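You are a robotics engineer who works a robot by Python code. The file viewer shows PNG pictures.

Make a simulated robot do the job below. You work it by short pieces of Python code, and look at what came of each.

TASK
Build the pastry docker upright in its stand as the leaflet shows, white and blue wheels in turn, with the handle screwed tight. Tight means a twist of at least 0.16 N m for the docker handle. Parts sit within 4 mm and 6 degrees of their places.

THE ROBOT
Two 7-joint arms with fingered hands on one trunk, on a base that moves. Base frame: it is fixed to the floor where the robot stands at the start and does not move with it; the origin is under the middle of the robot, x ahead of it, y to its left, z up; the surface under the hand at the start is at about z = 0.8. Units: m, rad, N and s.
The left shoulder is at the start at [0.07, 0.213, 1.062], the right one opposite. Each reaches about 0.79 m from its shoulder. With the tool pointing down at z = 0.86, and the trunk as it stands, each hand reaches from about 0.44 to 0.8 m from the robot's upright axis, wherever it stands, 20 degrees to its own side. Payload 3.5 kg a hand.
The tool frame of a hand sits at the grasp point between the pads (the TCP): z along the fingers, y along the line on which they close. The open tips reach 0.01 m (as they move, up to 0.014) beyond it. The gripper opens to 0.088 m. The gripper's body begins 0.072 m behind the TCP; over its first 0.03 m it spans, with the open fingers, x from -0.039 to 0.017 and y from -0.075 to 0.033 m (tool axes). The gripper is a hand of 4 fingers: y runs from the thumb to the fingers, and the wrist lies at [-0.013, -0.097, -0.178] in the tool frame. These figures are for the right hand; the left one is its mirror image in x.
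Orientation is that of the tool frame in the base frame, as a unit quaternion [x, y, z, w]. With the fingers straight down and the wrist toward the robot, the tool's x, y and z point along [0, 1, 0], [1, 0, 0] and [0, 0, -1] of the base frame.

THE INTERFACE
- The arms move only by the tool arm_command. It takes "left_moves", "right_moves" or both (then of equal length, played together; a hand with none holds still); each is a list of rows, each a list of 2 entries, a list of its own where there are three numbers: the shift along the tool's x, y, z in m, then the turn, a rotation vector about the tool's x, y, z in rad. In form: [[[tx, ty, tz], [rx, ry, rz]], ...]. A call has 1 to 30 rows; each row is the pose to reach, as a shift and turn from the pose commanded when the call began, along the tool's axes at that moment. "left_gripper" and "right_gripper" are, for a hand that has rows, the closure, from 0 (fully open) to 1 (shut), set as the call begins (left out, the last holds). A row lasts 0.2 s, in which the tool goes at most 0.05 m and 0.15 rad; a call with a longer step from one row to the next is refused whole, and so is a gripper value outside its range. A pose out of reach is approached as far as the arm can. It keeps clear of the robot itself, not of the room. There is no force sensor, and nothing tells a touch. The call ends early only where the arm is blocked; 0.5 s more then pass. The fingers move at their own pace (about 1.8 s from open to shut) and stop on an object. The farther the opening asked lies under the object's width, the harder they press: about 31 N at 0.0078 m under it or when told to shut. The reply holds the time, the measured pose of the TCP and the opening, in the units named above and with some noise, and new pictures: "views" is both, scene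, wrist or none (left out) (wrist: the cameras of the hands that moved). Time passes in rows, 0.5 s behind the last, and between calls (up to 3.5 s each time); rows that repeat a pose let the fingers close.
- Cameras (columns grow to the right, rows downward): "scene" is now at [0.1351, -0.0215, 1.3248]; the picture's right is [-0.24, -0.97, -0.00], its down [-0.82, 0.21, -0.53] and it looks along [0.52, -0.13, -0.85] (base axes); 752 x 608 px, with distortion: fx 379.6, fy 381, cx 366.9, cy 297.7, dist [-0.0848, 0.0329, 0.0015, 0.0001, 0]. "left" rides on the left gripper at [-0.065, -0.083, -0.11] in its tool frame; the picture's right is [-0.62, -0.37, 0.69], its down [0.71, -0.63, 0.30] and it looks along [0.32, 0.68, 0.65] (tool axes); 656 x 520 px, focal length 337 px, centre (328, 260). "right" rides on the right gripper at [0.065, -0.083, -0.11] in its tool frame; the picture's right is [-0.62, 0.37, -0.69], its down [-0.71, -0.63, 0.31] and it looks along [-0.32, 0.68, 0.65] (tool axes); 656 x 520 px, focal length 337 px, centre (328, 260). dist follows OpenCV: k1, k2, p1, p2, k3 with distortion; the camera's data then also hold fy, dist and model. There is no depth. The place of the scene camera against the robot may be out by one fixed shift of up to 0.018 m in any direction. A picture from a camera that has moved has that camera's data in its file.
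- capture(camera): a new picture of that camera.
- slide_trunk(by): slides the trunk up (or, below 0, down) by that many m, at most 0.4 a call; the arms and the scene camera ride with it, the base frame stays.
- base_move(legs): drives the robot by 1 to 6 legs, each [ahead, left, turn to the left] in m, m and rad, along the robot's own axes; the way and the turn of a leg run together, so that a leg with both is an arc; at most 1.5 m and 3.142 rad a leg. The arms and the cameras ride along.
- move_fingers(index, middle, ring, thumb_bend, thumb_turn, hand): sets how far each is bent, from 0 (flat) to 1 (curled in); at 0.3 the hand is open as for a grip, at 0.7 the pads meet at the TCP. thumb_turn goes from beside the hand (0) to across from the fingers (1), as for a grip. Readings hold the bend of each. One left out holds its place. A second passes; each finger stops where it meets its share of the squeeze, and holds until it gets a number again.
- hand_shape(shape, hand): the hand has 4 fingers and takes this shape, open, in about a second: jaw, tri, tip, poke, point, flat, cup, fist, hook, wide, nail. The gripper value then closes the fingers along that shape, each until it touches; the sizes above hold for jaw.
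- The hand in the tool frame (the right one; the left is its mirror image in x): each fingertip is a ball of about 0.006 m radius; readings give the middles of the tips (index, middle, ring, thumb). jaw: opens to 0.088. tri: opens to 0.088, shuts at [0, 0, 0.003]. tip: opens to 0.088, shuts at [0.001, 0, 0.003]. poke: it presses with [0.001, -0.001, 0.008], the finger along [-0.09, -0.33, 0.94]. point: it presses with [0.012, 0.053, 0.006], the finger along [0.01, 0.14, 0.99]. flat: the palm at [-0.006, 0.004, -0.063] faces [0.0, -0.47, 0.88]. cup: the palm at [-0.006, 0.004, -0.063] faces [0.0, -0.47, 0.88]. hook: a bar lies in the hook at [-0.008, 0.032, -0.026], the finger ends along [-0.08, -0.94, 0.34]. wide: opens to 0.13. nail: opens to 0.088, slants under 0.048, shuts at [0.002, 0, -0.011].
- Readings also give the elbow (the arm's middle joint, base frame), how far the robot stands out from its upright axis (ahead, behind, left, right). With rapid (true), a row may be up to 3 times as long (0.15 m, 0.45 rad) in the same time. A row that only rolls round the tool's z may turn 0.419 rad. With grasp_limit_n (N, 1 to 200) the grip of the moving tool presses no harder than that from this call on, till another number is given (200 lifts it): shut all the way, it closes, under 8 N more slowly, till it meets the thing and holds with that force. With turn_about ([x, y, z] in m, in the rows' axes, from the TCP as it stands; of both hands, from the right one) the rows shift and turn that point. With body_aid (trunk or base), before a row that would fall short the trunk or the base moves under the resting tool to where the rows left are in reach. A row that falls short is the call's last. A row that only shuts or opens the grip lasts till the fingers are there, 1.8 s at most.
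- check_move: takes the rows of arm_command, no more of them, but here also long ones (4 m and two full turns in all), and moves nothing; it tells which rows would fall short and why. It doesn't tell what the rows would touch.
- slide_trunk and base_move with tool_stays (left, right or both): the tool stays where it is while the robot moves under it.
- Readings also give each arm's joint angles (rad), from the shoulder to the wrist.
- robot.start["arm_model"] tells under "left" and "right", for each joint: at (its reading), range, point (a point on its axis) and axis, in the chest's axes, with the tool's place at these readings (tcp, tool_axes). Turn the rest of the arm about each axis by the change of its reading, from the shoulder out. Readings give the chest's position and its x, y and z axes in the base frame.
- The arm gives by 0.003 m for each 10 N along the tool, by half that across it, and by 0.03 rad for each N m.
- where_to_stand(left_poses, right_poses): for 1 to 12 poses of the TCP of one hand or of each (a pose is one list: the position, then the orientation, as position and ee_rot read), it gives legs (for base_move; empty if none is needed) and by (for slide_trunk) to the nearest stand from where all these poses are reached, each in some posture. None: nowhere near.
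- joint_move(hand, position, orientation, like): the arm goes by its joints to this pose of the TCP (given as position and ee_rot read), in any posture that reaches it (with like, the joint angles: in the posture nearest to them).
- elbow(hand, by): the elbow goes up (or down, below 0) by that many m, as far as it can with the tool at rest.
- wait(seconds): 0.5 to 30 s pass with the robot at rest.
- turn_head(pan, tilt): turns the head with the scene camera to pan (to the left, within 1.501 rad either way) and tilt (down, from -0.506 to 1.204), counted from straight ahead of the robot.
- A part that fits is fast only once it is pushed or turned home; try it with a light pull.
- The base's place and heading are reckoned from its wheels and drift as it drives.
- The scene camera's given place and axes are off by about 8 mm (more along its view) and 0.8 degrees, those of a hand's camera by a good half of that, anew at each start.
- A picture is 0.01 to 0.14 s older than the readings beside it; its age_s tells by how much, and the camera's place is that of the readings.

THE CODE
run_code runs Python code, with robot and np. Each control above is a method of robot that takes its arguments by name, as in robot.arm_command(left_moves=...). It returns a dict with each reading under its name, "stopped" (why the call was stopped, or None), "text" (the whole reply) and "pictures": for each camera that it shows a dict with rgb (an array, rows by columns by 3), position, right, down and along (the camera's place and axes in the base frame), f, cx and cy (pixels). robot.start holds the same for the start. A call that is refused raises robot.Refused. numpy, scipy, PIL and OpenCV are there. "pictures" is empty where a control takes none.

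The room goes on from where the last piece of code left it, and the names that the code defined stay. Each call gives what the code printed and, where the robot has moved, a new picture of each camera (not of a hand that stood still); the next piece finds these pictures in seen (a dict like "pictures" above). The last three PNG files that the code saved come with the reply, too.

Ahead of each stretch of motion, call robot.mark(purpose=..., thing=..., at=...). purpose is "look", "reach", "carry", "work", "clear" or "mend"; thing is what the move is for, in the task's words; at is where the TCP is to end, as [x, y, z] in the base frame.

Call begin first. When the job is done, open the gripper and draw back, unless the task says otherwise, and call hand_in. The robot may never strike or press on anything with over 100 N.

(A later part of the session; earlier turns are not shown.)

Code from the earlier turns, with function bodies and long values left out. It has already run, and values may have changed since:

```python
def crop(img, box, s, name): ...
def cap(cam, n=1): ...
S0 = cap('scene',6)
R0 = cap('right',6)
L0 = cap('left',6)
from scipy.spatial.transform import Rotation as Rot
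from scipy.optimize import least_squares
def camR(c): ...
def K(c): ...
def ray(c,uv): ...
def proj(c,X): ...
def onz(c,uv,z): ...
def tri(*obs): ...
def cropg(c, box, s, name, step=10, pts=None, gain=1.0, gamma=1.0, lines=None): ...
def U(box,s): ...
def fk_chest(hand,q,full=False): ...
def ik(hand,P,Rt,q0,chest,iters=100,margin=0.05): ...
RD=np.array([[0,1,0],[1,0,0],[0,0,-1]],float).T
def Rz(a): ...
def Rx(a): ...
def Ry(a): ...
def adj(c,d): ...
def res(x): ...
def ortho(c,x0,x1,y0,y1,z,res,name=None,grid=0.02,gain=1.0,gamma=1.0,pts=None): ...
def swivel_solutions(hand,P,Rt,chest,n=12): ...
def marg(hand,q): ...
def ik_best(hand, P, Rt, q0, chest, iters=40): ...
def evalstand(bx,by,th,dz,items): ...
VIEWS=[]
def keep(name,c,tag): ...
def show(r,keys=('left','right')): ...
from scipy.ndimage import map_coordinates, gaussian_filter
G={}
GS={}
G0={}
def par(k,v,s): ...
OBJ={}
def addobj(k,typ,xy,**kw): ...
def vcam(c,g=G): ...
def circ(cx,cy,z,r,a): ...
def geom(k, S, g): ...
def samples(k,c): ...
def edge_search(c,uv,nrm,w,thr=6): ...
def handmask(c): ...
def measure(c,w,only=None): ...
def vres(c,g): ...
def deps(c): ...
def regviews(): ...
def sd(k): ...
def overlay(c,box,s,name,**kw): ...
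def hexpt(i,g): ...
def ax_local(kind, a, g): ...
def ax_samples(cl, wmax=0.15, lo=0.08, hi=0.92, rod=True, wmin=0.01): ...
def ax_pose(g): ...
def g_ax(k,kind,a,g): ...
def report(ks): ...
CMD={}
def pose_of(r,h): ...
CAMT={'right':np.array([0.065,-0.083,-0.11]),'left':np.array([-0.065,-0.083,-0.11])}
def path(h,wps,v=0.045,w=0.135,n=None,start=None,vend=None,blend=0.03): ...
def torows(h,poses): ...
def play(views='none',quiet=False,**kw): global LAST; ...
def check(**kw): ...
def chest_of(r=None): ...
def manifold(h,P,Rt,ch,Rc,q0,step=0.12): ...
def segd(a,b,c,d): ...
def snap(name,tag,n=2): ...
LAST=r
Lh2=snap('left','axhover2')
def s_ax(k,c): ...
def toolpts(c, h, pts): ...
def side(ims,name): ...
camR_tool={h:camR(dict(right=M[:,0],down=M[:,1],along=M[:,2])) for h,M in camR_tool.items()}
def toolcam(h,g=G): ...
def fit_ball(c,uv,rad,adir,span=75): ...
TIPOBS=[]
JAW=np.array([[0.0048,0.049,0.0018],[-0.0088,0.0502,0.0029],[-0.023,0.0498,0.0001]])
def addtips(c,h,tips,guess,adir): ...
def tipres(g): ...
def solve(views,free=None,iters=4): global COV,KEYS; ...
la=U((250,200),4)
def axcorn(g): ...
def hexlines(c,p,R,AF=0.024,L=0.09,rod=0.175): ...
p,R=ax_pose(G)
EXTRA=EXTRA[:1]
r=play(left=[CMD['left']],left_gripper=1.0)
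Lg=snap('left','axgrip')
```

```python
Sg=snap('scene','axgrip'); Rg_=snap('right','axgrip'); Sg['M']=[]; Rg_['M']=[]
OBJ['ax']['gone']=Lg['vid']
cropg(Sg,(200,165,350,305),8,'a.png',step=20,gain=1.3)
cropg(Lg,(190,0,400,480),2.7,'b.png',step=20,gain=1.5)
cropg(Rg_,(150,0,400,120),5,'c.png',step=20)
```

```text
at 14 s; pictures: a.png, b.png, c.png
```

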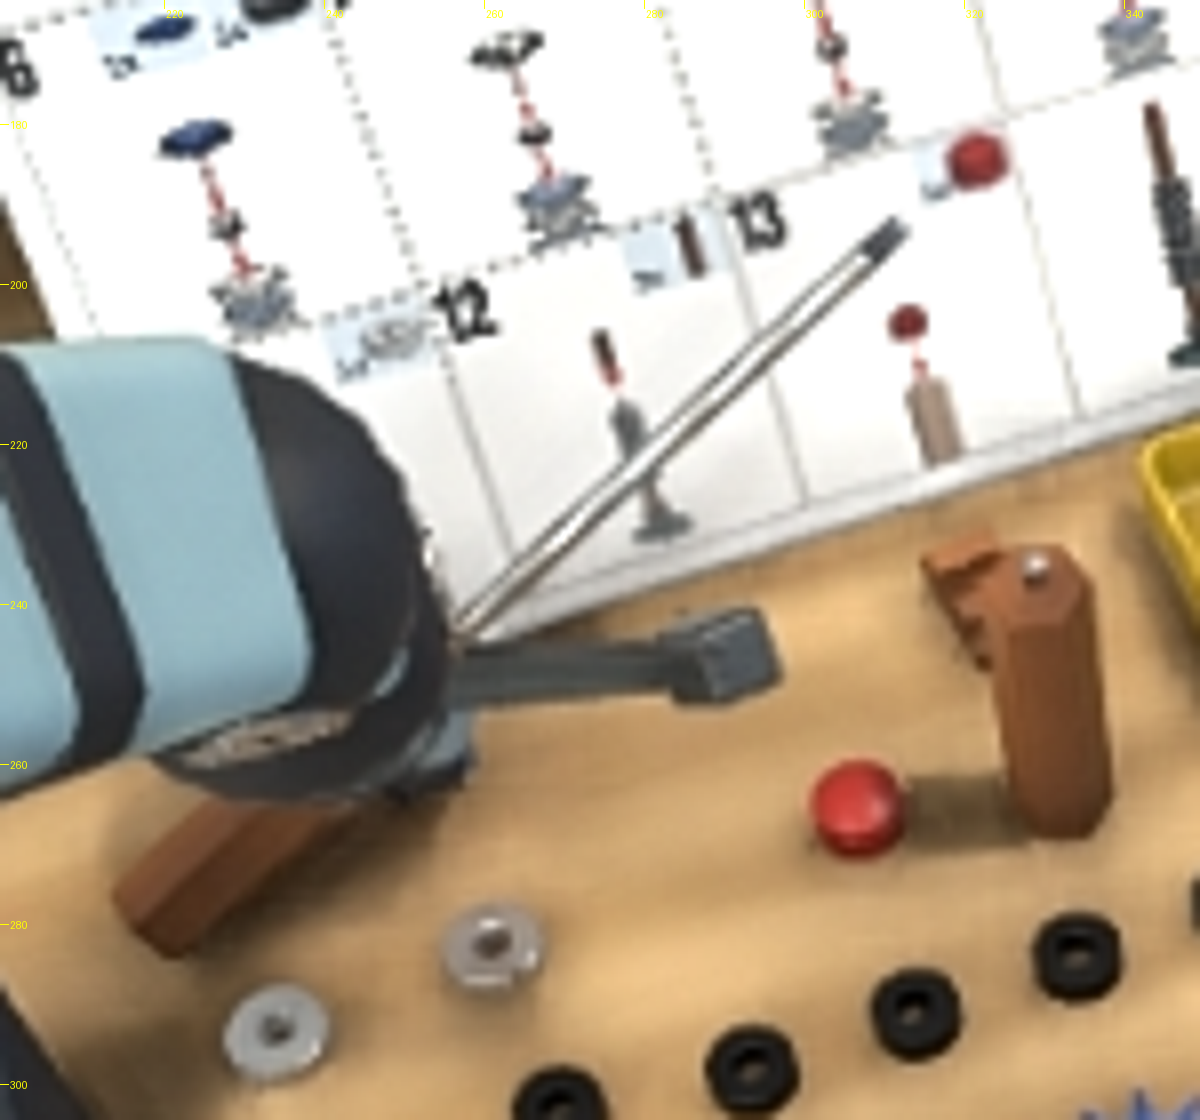

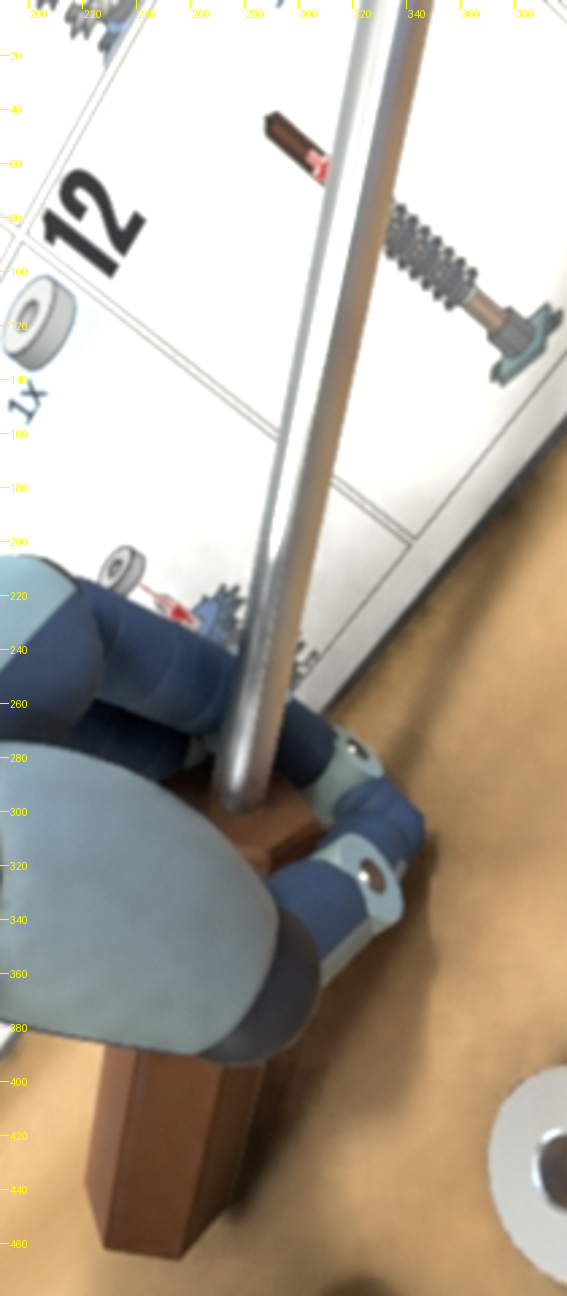

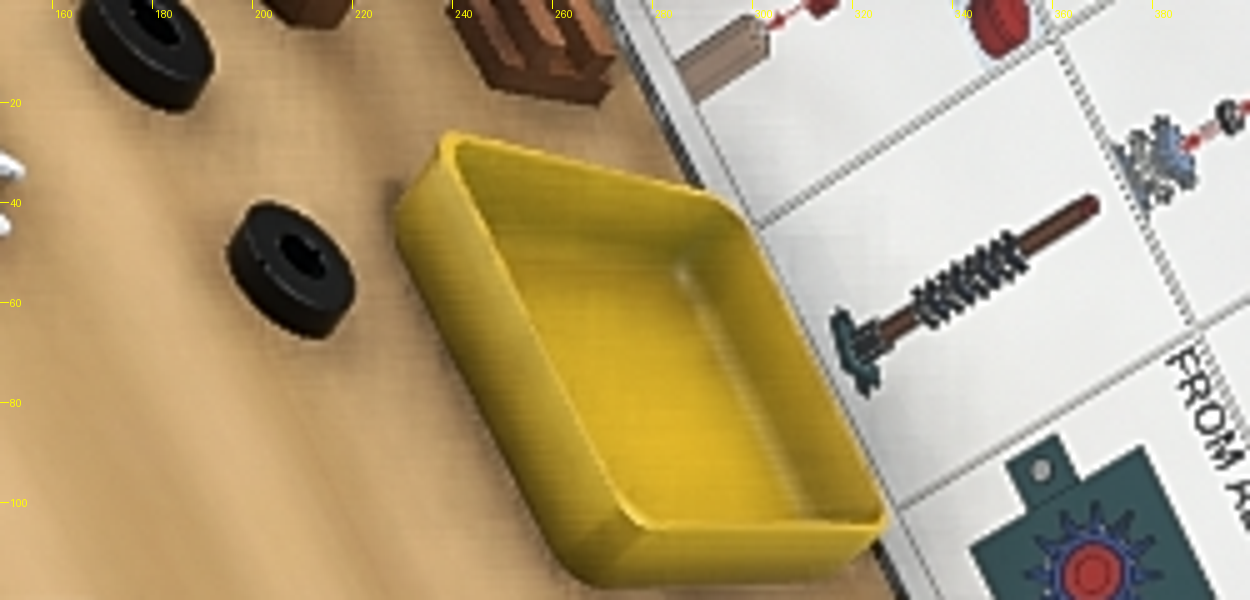

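```python
def linedist(c,p0,p1,uv):
    a,b=proj(c,np.array([p0,p1])); t=(b-a)/np.linalg.norm(b-a); return (np.array(uv)-a)@[-t[1],t[0]]
cS,cL=vcam(Sg),vcam(Lg)
Rlie=np.array([[1,0,0],[0,0,1],[0,-1,0]],float).T
lb=U((190,0),2.7)
def fitfree(k0):
    def f(z):
        p=z[:3]; R=Rot.from_rotvec(z[3:6]).as_matrix()@Rlie@Rz(k0); L=z[6]; AF=z[7]; h_=AF/np.sqrt(3); w=R[:,2]
        ring=np.array([[h_*np.cos(i*np.pi/3),h_*np.sin(i*np.pi/3),-L] for i in (1,2,3,4)])@R.T+p
        r=list(proj(cS,p+w*0.174)-(312.6,192.6))+[linedist(cS,p,p+w*0.17,(257.5,242.8))]+list((proj(cS,p-w*L)-(218,279.5))/2)
        r+=list(proj(cL,p)-lb(240,793))+[linedist(cL,p,p+w*0.08,lb(397,1))]
        r+=list((proj(cL,ring)-[lb(85,1182),lb(105,1248),lb(181,1260),lb(232,1213)]).ravel())
        return np.r_[r,(L-0.088)/0.002,(AF-0.0235)/0.001]
    return least_squares(f,[0.607,-0.015,0.845,-0.4,0,0,0.088,0.0235],x_scale=0.01)
s=min((fitfree(k) for k in (0,)),key=lambda s:s.cost); z=s.x; print(z,s.cost,s.fun)
pA=z[:3]; RA=Rot.from_rotvec(z[3:6]).as_matrix()@Rlie
print(RA,'bottom',pA-RA[:,2]*z[6],'tip',pA+RA[:,2]*0.174)
pT,RT=pose_of(LAST,'left'); print('in tool',RT.T@(pA-pT),RT.T@RA)
cropg(Lg,(190,200,400,480),4,'a.png',step=20,gain=1.5,lines=hexlines(cL,pA,RA,z[7],z[6],0.08))
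cropg(Sg,(200,165,350,305),6,'b.png',step=20,gain=1.3,lines=hexlines(cS,pA,RA,z[7],z[6],0.174))
```

```text
[ 0.6198 -0.0098  0.8404 -0.366   0.0186  0.2498  0.0879  0.0239] 1.774192315866853 [ 0.0439 -0.7156  0.3218  0.0613 -0.299  -0.1036  0.0858 -0.1755  0.8147  0.2097 -0.3624 -0.133  -0.0188  0.852  -0.3847 -0.9252 -0.0632  0.4447]
[[ 0.9691 -0.027   0.245 ]
 [ 0.2384  0.3564 -0.9034]
 [-0.063   0.9339  0.3519]] bottom [0.5982 0.0696 0.8095] tip [ 0.6624 -0.167   0.9017]
in tool [ 0.0008  0.0134 -0.0256] [[ 0.2397  0.3564 -0.9031]
 [ 0.9686 -0.0249  0.2473]
 [ 0.0657 -0.934  -0.3512]]
at 14 s; pictures: a.png, b.png
```

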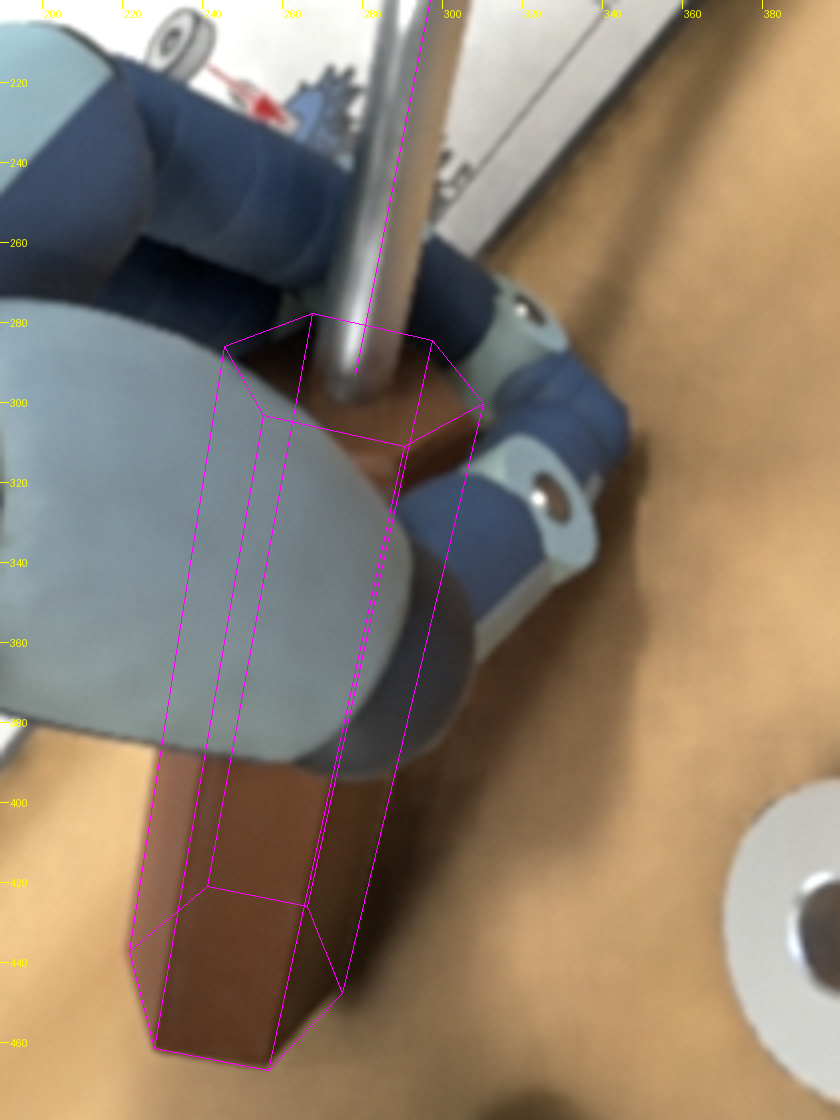

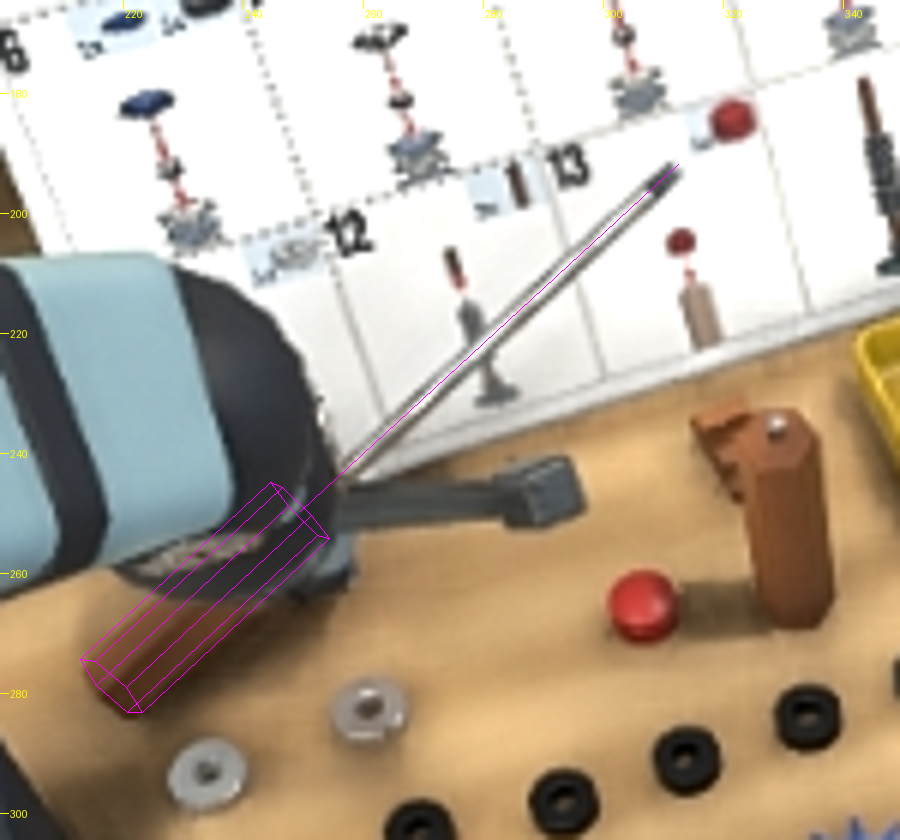

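```python
robot.mark(purpose='mend',thing='axle',at=[0.607,-0.0115,0.814])
r=robot.move_fingers(hand='left',middle=0.80,ring=0.80); LAST=r
print(r['left_fingertips'],r['left_bend'],r['left_gripper_width'],r['left_position'],r['stopped'])
```

```text
[[-0.0045, 0.0065, 0.0025], [0.0082, -0.0032, -0.0079], [0.021, -0.0083, -0.0128], [0.0005, 0.004, -0.0042]] [0.7, 0.77, 0.78, 0.68, 1.0] 0.0001 [0.6069, -0.0104, 0.8146] None
at 16 s; pictures: scene, left
```

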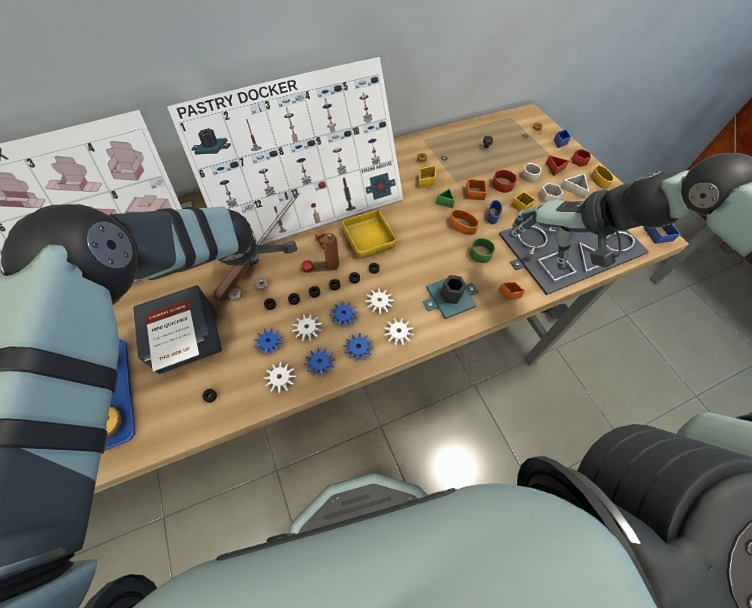

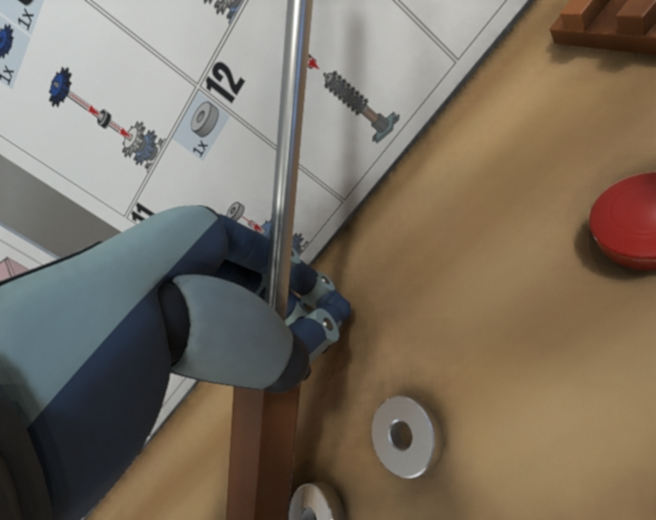

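```python
Sg2=snap('scene','axgrip2',3); Lg2=snap('left','axgrip2'); Sg2['M']=[]; Lg2['M']=[]
cropg(Sg2,(190,170,340,315),8,'a.png',step=20,gain=1.3)
cropg(Lg2,(190,0,400,520),2.5,'b.png',step=20,gain=1.6)
```

```text
at 16 s; pictures: a.png, b.png
```

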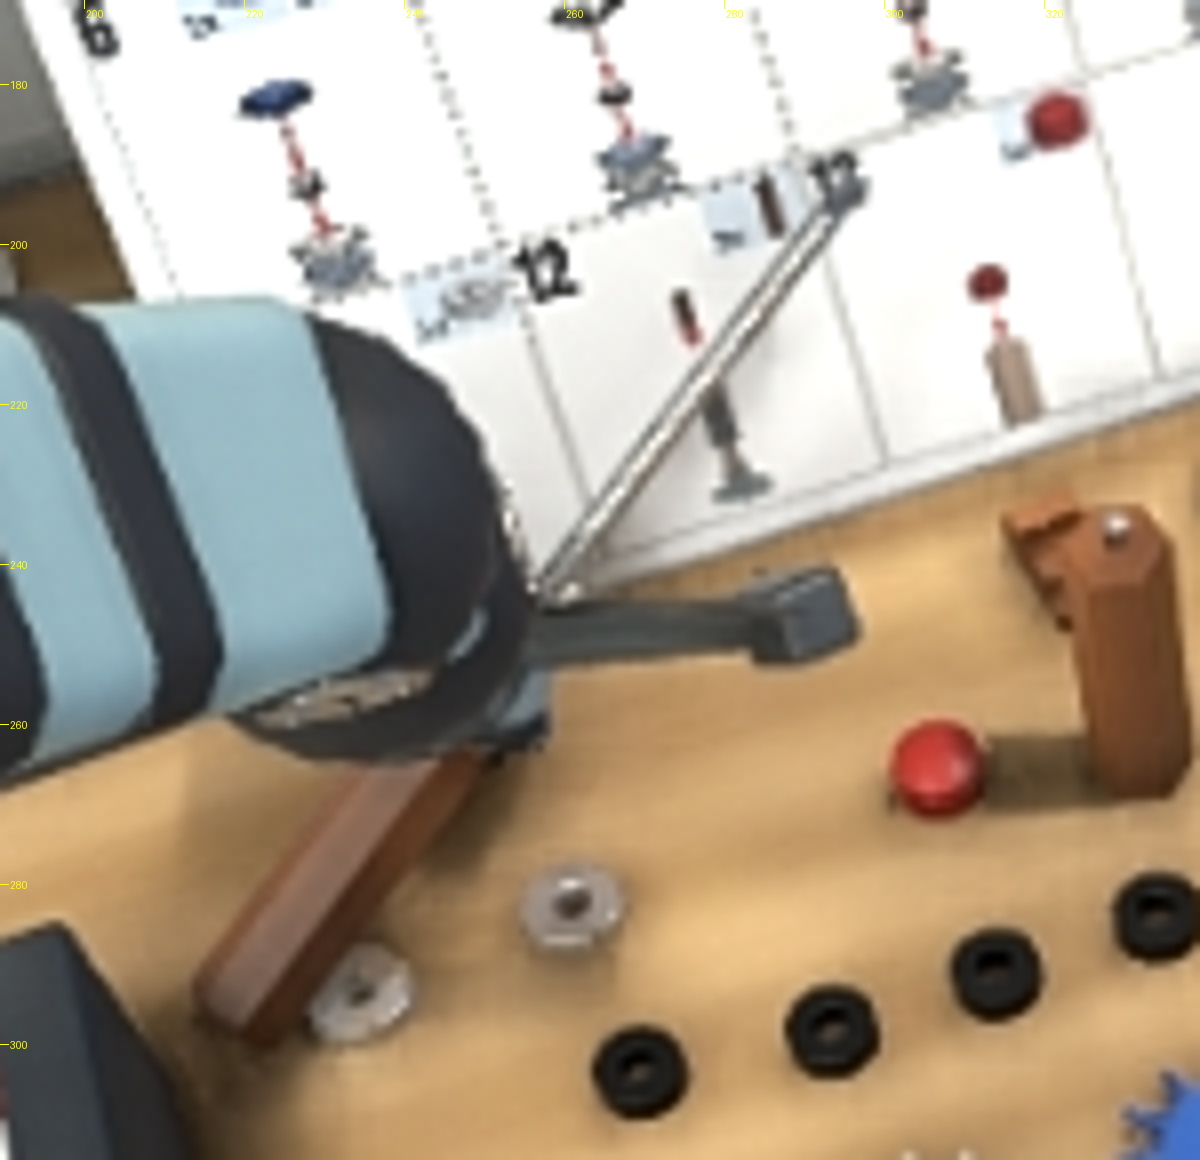

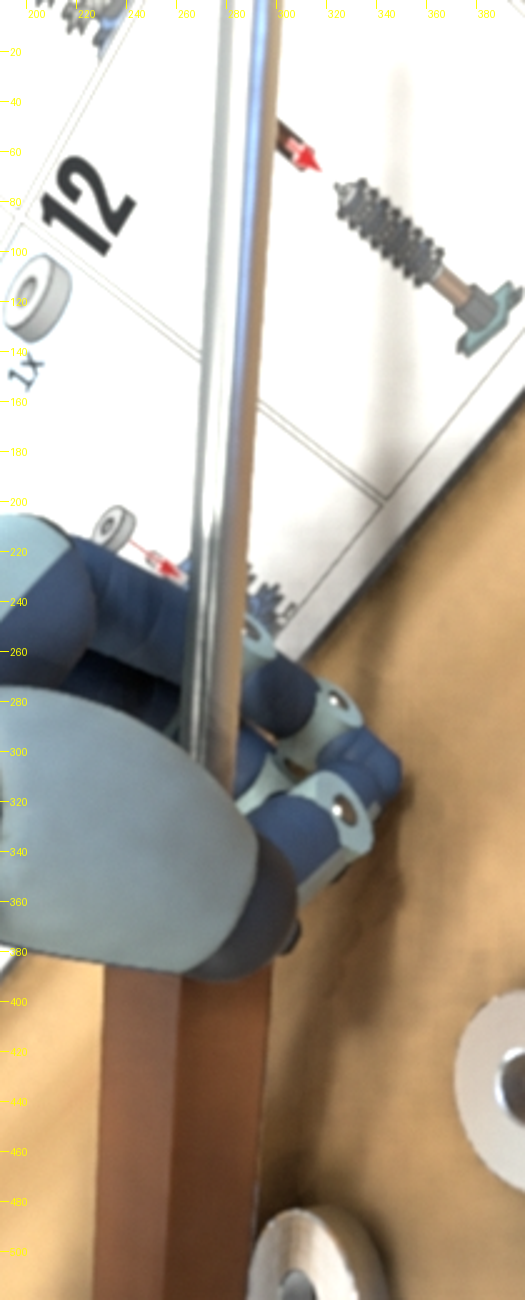

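```python
cS,cL=vcam(Sg2),vcam(Lg2)
def silh(c,p,R,L,AF,v):
    h_=AF/np.sqrt(3); us=[]
    for i in range(6):
        e=np.array([h_*np.cos(i*np.pi/3),h_*np.sin(i*np.pi/3),0])@R.T+p; a,b=proj(c,np.array([e,e-R[:,2]*L])); us.append(a[0]+(v-a[1])/(b[1]-a[1])*(b[0]-a[0]))
    return np.array(us)
def f(z):
    p=z[:3]; R=Rot.from_rotvec(z[3:6]).as_matrix()@Rlie; L=0.088; w=R[:,2]
    r=list((proj(cS,p+w*0.174)-(296.3,191))/1.5)+[linedist(cS,p,p+w*0.17,(257,243)),linedist(cS,p,p+w*0.17,(291.5,197))]+list((proj(cS,p-w*L)-(219.5,295))/1.5)
    r+=[linedist(cL,p,p+w*0.08,(289.3,0)),linedist(cL,p,p+w*0.08,(274.7,260))]
    for v,a,b in ((400,230.8,297.8),(490,227.6,292.8)):
        u=silh(cL,p,R,L,0.024,v); r+=[u.min()-a,u.max()-b]
    u=silh(cL,p,R,L,0.024,440); r+=[np.abs(u-258.7).min()/2]
    return np.array(r)
best=min((least_squares(f,[0.61,0.01,0.84,-0.3,k,0.6],x_scale=0.01) for k in (-0.6,-0.3,0,0.3)),key=lambda s:s.cost); z=best.x; print(z,best.fun)
pA=z[:3]; RA=Rot.from_rotvec(z[3:6]).as_matrix()@Rlie
print(RA,'bottom',pA-RA[:,2]*0.088,'tip',pA+RA[:,2]*0.174)
pT,RT=pose_of(LAST,'left'); print('in tool',RT.T@(pA-pT),RT.T@RA)
cropg(Lg2,(190,200,400,520),3.5,'a.png',step=20,gain=1.5,lines=hexlines(cL,pA,RA,0.024,0.088,0.08))
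cropg(Sg2,(190,170,340,315),6,'b.png',step=20,gain=1.3,lines=hexlines(cS,pA,RA,0.024,0.088,0.174))
tp=pA+RA[:,2]*0.174; print('leaflet x at tip height',0.66+(tp[2]-0.802)*0.55)
```

```text
[ 0.596   0.0038  0.8433 -0.2632 -0.4501  0.573 ] [ 0.0683 -0.7155 -0.2723  0.2548 -0.3167  0.4905  0.0598  0.0722  0.0053  0.9207  0.1123 -0.8844  0.0088]
[[ 0.7476 -0.4781  0.461 ]
 [ 0.5737  0.115  -0.811 ]
 [ 0.3347  0.8708  0.3602]] bottom [0.5554 0.0751 0.8116] tip [ 0.6762 -0.1373  0.906 ]
in tool [ 0.0142 -0.0109 -0.0288] [[ 0.5747  0.1143 -0.8103]
 [ 0.7477 -0.4758  0.4632]
 [-0.3326 -0.8721 -0.3589]]
leaflet x at tip height 0.7172114257340413
at 16 s; pictures: a.png, b.png
```

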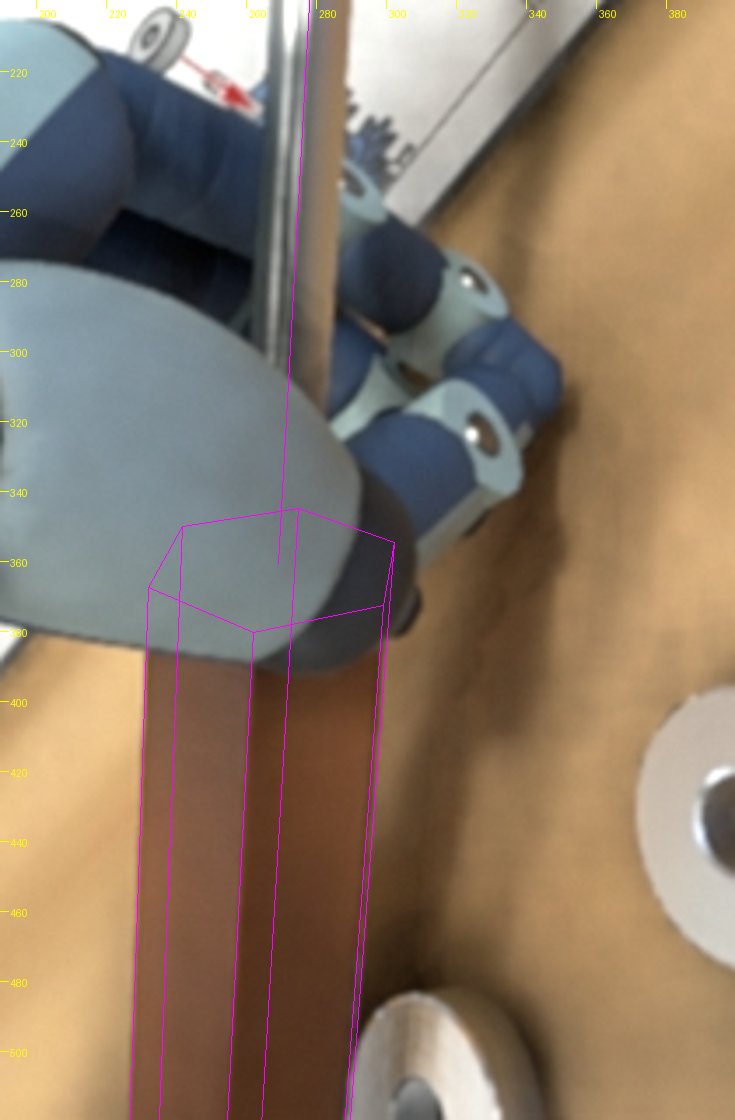

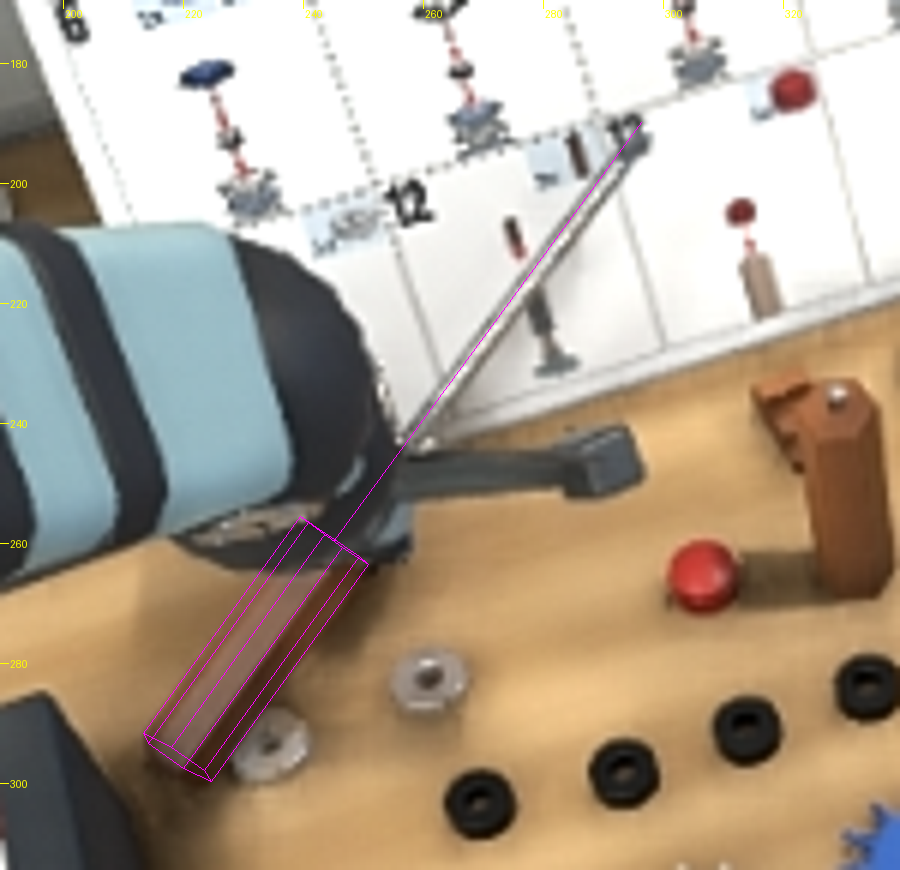

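```python
robot.mark(purpose='mend',thing='axle',at=[0.612,-0.010,0.820])
piv=np.array([0.597,0.008,0.83]); p0,R0c=CMD['left']; Ry_=Rz(-12)
tgt=piv+Ry_@(p0-piv)+[0.004,0,0.005]
r=play(left=path('left',[(tgt,Ry_@R0c)],v=0.01,w=0.07))
print(r['left_fingertips'],r['left_bend'])
Sg3=snap('scene','axgrip3',3); Lg3=snap('left','axgrip3'); Sg3['M']=[]; Lg3['M']=[]
cropg(Sg3,(190,170,340,315),8,'a.png',step=20,gain=1.3)
```

```text
left t 17.2 at [ 0.6066 -0.0122  0.8185] err mm [-0.2  1.5 -0.5] rot mrad [ 3.  3. -3.] w 0.0001 q [1.82, -0.051, 0.361, 1.225, 0.309, 0.07, -0.133] elb [0.3444, 0.1269, 1.2154] chest z 1.1689
[[-0.0045, 0.0065, 0.0025], [0.0082, -0.0032, -0.0079], [0.0175, -0.0155, -0.0193], [0.0005, 0.004, -0.0042]] [0.7, 0.77, 0.82, 0.68, 1.0]
at 17 s; pictures: scene, left, a.png
```

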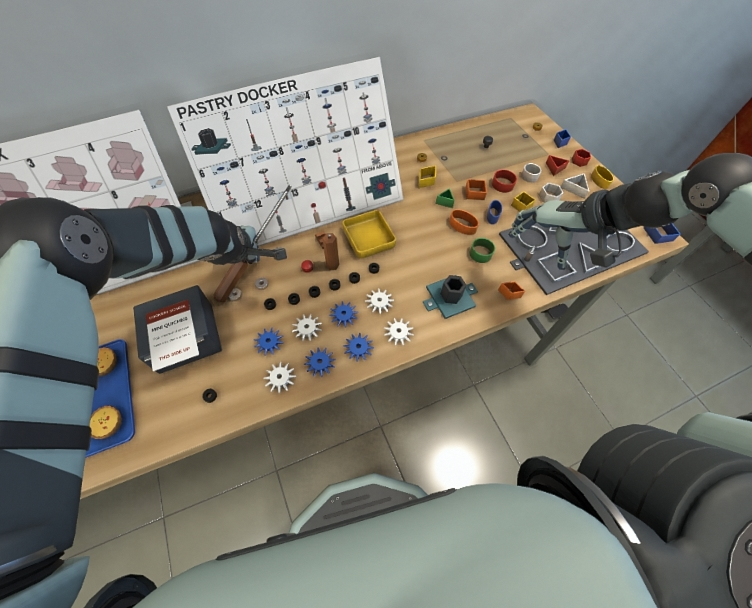

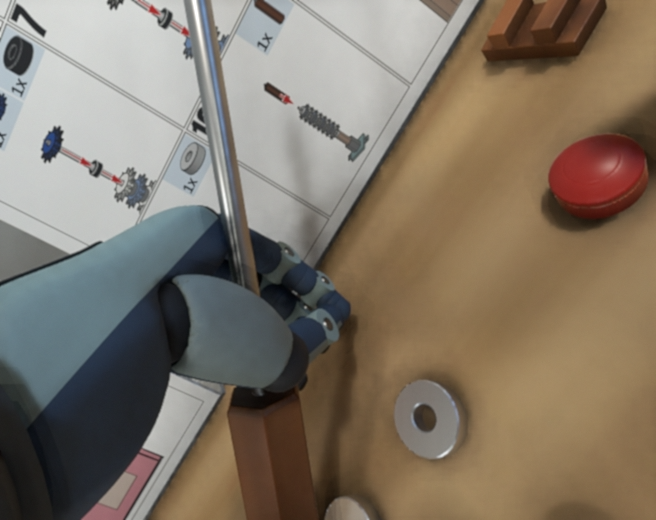

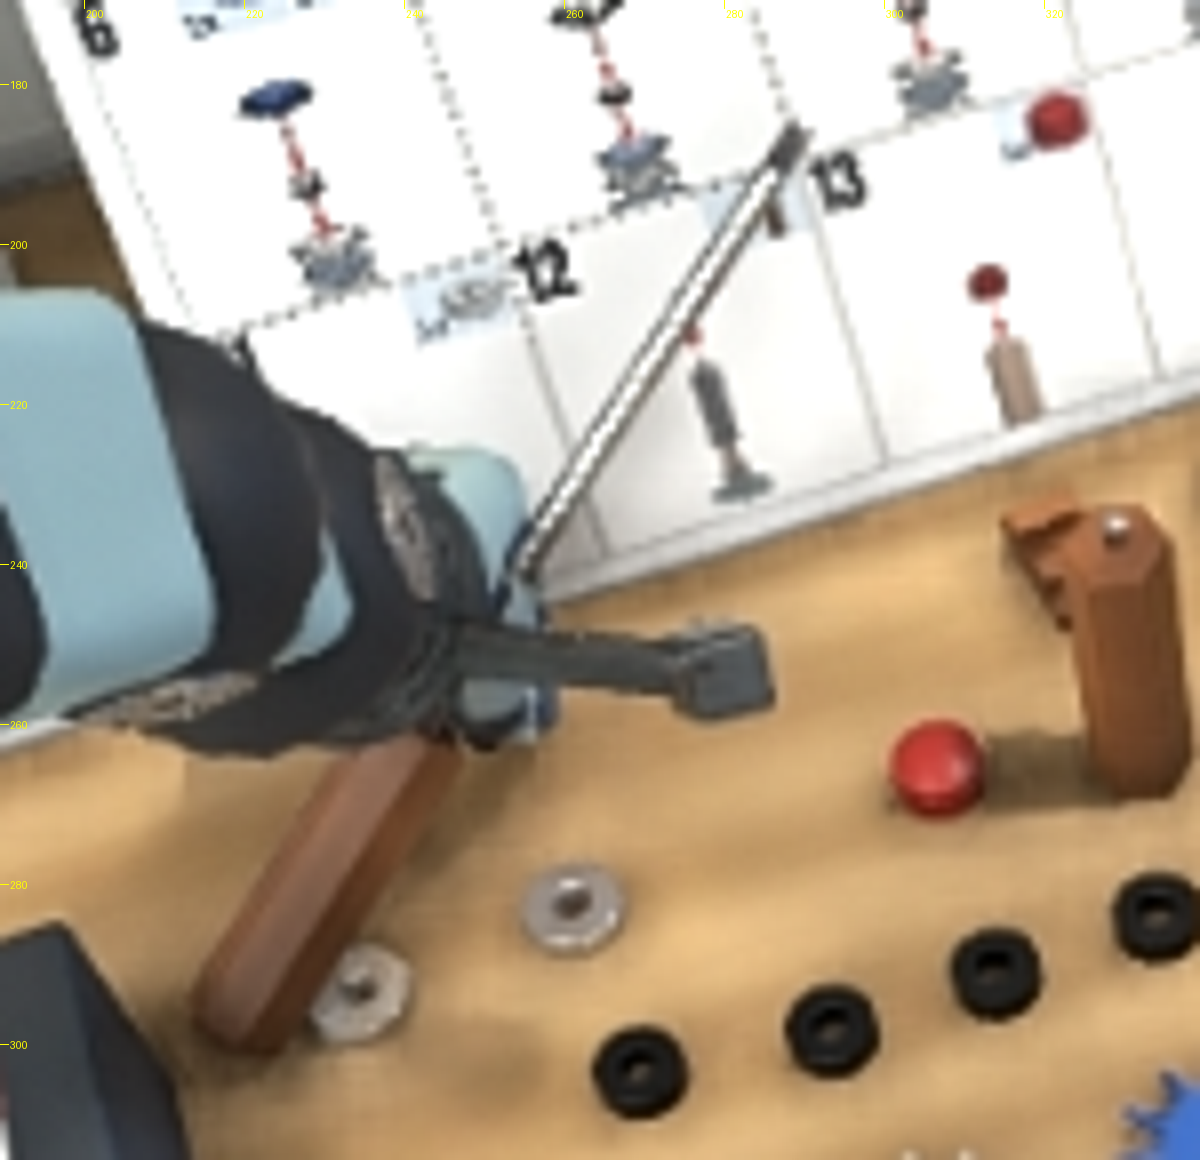

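```python
cropg(Lg3,(170,0,380,520),2.5,'c.png',step=20,gain=1.6)
cS,cL=vcam(Sg3),vcam(Lg3)
def rowedges(c,v,u0,u1,thr=12):
    a=gaussian_filter(np.asarray(c['rgb'],np.float32),(1,0.7,0))[v,u0:u1]; g=np.linalg.norm(a[2:]-a[:-2],axis=1)
    return [(round(u0+1+i+0.5*(g[i-1]-g[i+1])/(g[i-1]-2*g[i]+g[i+1]),1),int(g[i])) for i in range(1,len(g)-1) if g[i]>thr and g[i]>=g[i-1] and g[i]>g[i+1]]
for v,a,b in ((5,170,230),(100,185,240),(190,200,260),(430,215,320),(485,220,330)): print(v,rowedges(Lg3,v,a,b,6))
```

```text
5 [(np.float32(184.0), 94), (np.float32(192.1), 128), (np.float32(197.1), 137), (np.float32(201.0), 33), (np.float32(204.5), 50), (np.float32(211.2), 88)]
100 [(np.float32(195.8), 45), (np.float32(200.4), 63), (np.float32(205.6), 31), (np.float32(209.6), 26), (np.float32(214.3), 59), (np.float32(216.8), 31), (np.float32(220.0), 62), (np.float32(226.9), 97)]
190 [(np.float32(216.4), 87), (np.float32(220.9), 146), (np.float32(224.3), 97), (np.float32(229.1), 92), (np.float32(234.9), 24), (np.float32(241.7), 87)]
430 [(np.float32(220.9), 8), (np.float32(225.6), 6), (np.float32(229.6), 68), (np.float32(264.7), 20), (np.float32(304.3), 34)]
485 [(np.float32(239.7), 41), (np.float32(274.3), 26), (np.float32(312.5), 14), (np.float32(315.5), 6), (np.float32(318.9), 7)]
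at 17 s; pictures: c.png
```

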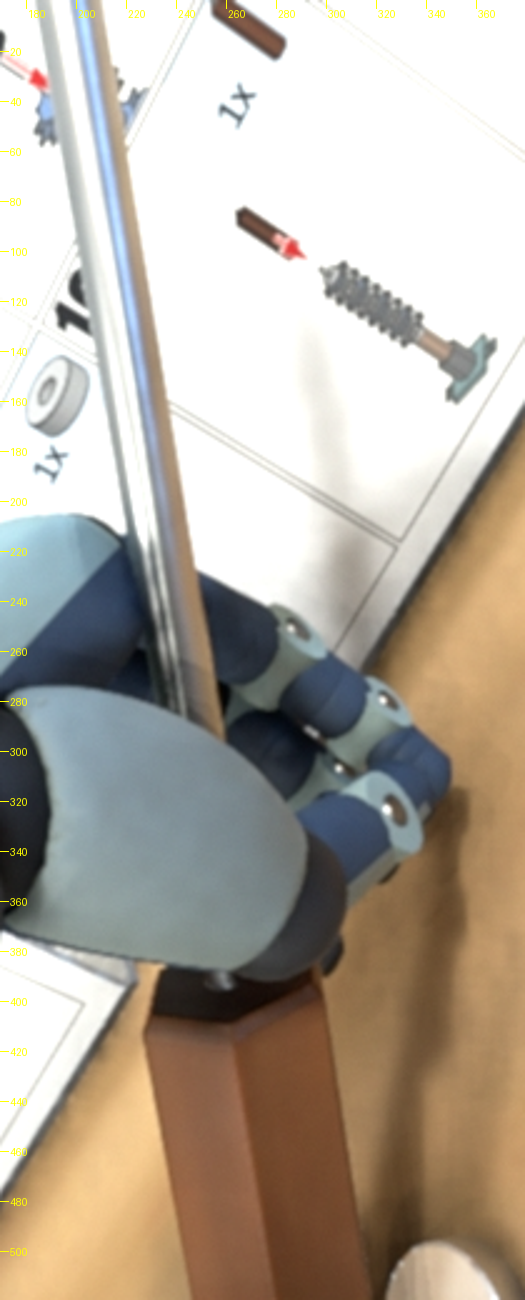

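```python
def f(z):
    p=z[:3]; R=Rot.from_rotvec(z[3:6]).as_matrix()@Rlie; L=0.088; w=R[:,2]; h_=0.024/np.sqrt(3)
    r=list((proj(cS,p+w*0.174)-(289.3,184.6))/1.0)+[linedist(cS,p,p+w*0.17,(255,240))]+list((proj(cS,p-w*L)-(219.3,296))/1.5)
    r+=[linedist(cL,p,p+w*0.08,(197.6,5)),linedist(cL,p,p+w*0.08,(229.05,190))]
    for v,a,b,m in ((430,229.6,304.3,264.7),(485,239.7,312.5,274.3)):
        u=silh(cL,p,R,L,0.024,v); r+=[u.min()-a,u.max()-b,np.abs(u-m).min()/2]
    ring=proj(cL,np.array([[h_*np.cos(i*np.pi/3),h_*np.sin(i*np.pi/3),0] for i in range(6)])@R.T+p)
    for uv in ((227.5,411.5),(262,411),(299,397)): r+=list((ring[np.linalg.norm(ring-uv,axis=1).argmin()]-uv)/2)
    return np.array(r)
best=min((least_squares(f,[0.596,0.008,0.845,-0.3,k,0.6],x_scale=0.01) for k in (-0.6,-0.3,0,0.3)),key=lambda s:s.cost); z=best.x; print(z,best.fun)
pA=z[:3]; RA=Rot.from_rotvec(z[3:6]).as_matrix()@Rlie
print(RA,'bottom',pA-RA[:,2]*0.088,'tip',pA+RA[:,2]*0.174)
pT,RT=pose_of(LAST,'left'); print('in tool',RT.T@(pA-pT),RT.T@RA[:,2])
tc=toolcam('left')
def onx(uv,x0,tc=tc):
    v=ray(tc,uv); return tc['position']+v*(x0-tc['position'][0])/v[0]
print('index joints at bend .51',onx((311,253),-0.012),onx((279.5,231.5),-0.013))
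print('index joints at bend .70',onx((324,279),-0.012),onx((286,249.5),-0.013))
print('thumb IP .5',onx((360,382),-0.008),'now',onx((327,323),-0.008))
# the box
for uv in ((197,285),(214,316)): print([onz(cS,uv,zz) for zz in (0.801,0.83,0.86)])
print('box corners',tri((vcam(L0),(414,362)),(vcam(S0),(232,245.5))), tri((vcam(L0),(519,467)),(vcam(S0),(249,323.5))),tri((vcam(L0),(449,368)),(vcam(S0),(244,268))))
```

```text
[ 0.5894  0.0096  0.8524 -0.3665 -0.5532  0.6001] [ 0.0989 -0.0346  0.4761 -0.5551  1.2209 -0.0885 -0.0404 -0.0113 -0.125   0.1459  0.1624  0.2097  0.07   -0.8036 -0.6431  0.1237  1.5121 -0.1578 -1.0965]
[[ 0.6885 -0.5851  0.4284]
 [ 0.618   0.1643 -0.7688]
 [ 0.3795  0.7941  0.4747]] bottom [0.5517 0.0773 0.8106] tip [ 0.6639 -0.1242  0.935 ]
in tool [ 0.0178 -0.0215 -0.0338] [-0.6599  0.5795 -0.4782]
index joints at bend .51 [-0.012   0.0328 -0.0096] [-0.013   0.0383 -0.0278]
index joints at bend .70 [-0.012   0.0138 -0.0105] [-0.013   0.0241 -0.0292]
thumb IP .5 [-0.008  -0.0356 -0.0151] now [-0.008  -0.01   -0.0176]
[array([0.6073, 0.1151, 0.801 ]), array([0.5835, 0.1078, 0.83  ]), array([0.559 , 0.1003, 0.86  ])]
[array([0.5208, 0.0954, 0.801 ]), array([0.5009, 0.089 , 0.83  ]), array([0.4804, 0.0824, 0.86  ])]
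box corners (array([0.5493, 0.0973, 0.8719]), [array([ 2.1, -0.5]), array([-1.3, -0.5])]) (array([0.4418, 0.0964, 0.8035]), [array([ 0.9, -0.3]), array([-0.5, -0.1])]) (array([0.5439, 0.0919, 0.8154]), [array([ 0.1, -0. ]), array([-0.1, -0. ])])
at 17 s; pictures: none, as the robot has not moved
```

```python
robot.mark(purpose='mend',thing='axle',at=[0.588,-0.014,0.816])
r=play(left=path('left',[((0.588,-0.015,0.8165),Rz(-8)@RD)],v=0.008,w=0.07))
r=robot.move_fingers(hand='left',middle=0.70,ring=0.70); LAST=r
print(r['left_fingertips'],r['left_bend'])
Sg4=snap('scene','axgrip4',3); Lg4=snap('left','axgrip4'); Sg4['M']=[]; Lg4['M']=[]
cropg(Sg4,(190,170,340,315),8,'a.png',step=20,gain=1.3)
```

```text
left t 18.3 at [ 0.5886 -0.0122  0.817 ] err mm [0.6 2.8 0.5] rot mrad [ 5.  4. -3.] w 0.0001 q [1.845, -0.065, 0.391, 1.312, 0.389, 0.133, -0.037] elb [0.3408, 0.1217, 1.2235] chest z 1.1689
[[-0.0045, 0.0065, 0.0025], [0.0087, 0.0007, -0.0009], [0.0252, 0.0029, 0.001], [-0.0012, 0.0042, -0.0023]] [0.7, 0.73, 0.71, 0.73, 1.0]
at 19 s; pictures: scene, left, a.png
```

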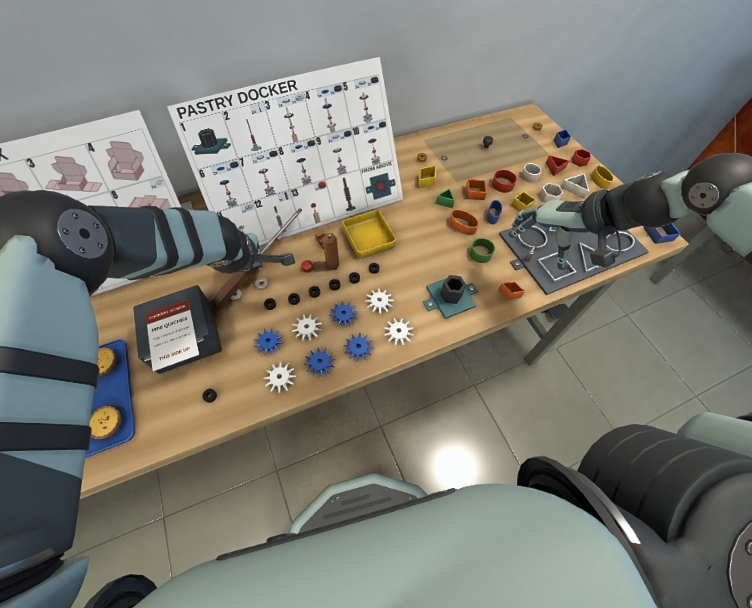

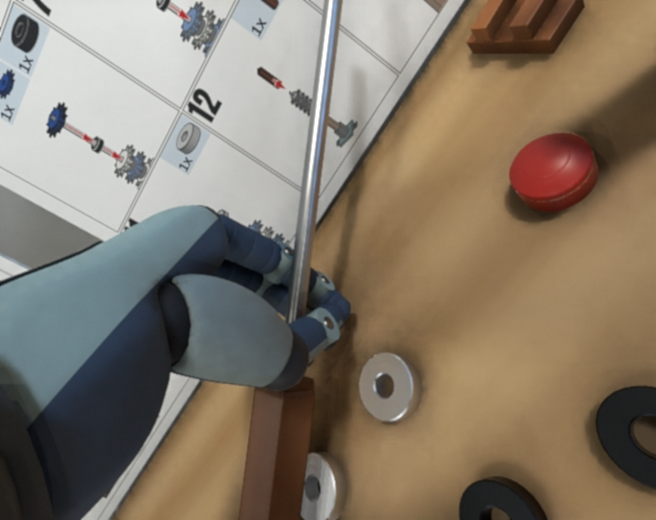

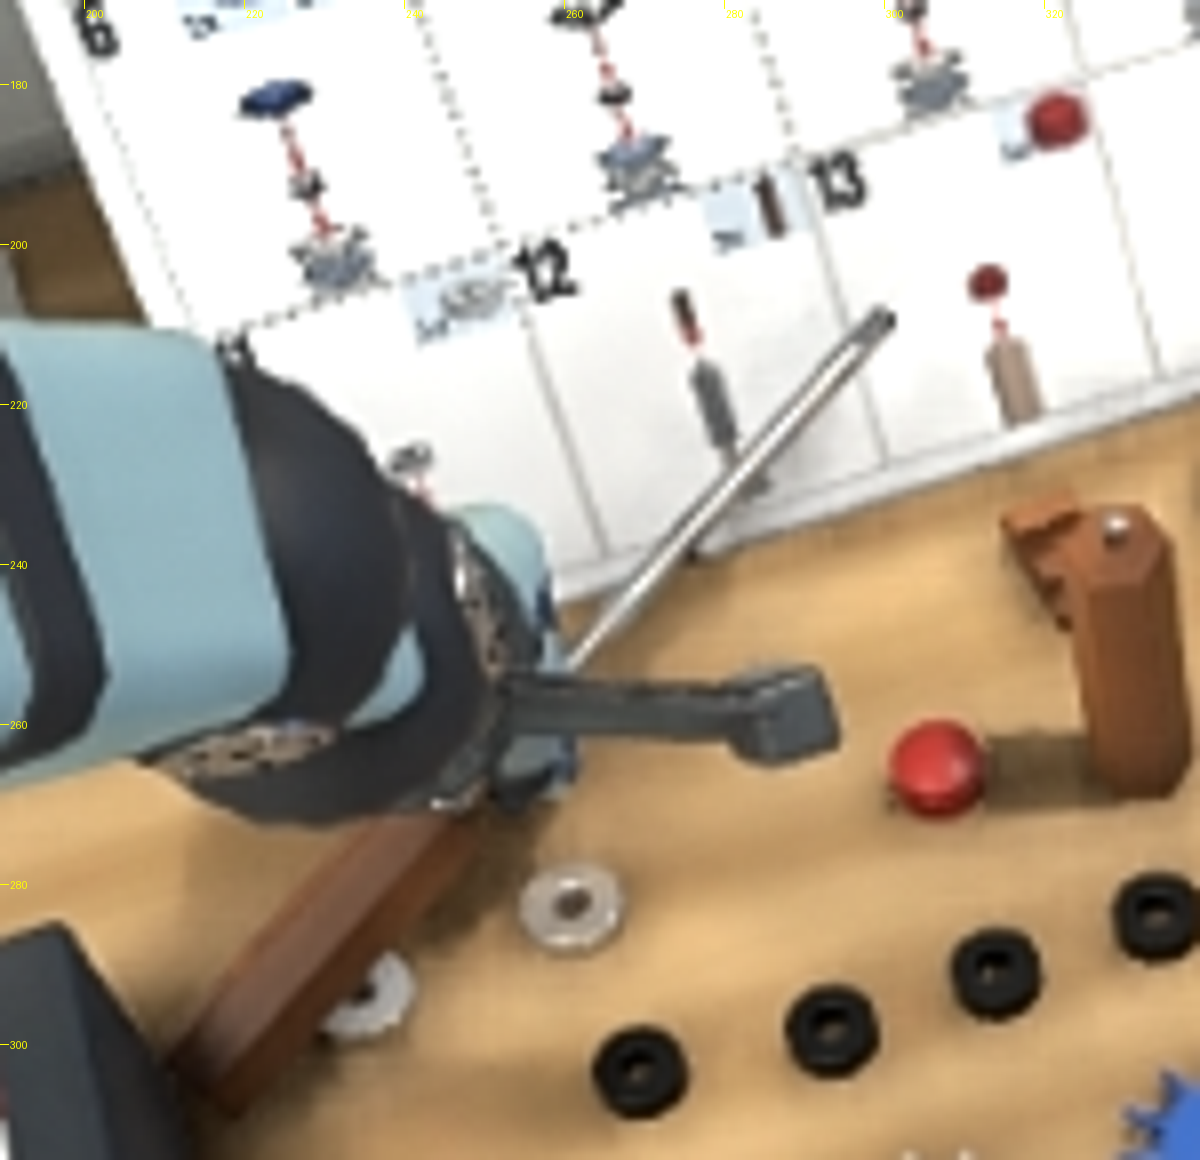

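```python
cS,cL=vcam(Sg4),vcam(Lg4)
for v,a,b in ((20,305,355),(170,290,335),(240,285,325),(420,235,330),(500,230,320)): print(v,[(float(a),b) for a,b in rowedges(Lg4,v,a,b,8)])
cropg(Lg4,(220,230,400,520),4,'c.png',step=20,gain=1.8)
```

```text
20 [(321.29998779296875, 59), (326.0, 143), (330.1000061035156, 130), (335.1000061035156, 66), (339.70001220703125, 93)]
170 [(302.8999938964844, 70), (308.20001220703125, 134), (311.8999938964844, 137), (316.8999938964844, 61), (321.29998779296875, 95)]
240 [(288.8999938964844, 20), (294.5, 77), (299.29998779296875, 36), (301.5, 36), (305.1000061035156, 64), (307.70001220703125, 28), (313.20001220703125, 14)]
420 [(249.8000030517578, 36), (280.0, 32), (310.79998779296875, 12)]
500 [(239.89999389648438, 25), (270.1000061035156, 28), (302.0, 71), (308.6000061035156, 31), (317.3999938964844, 40)]
at 19 s; pictures: c.png
```

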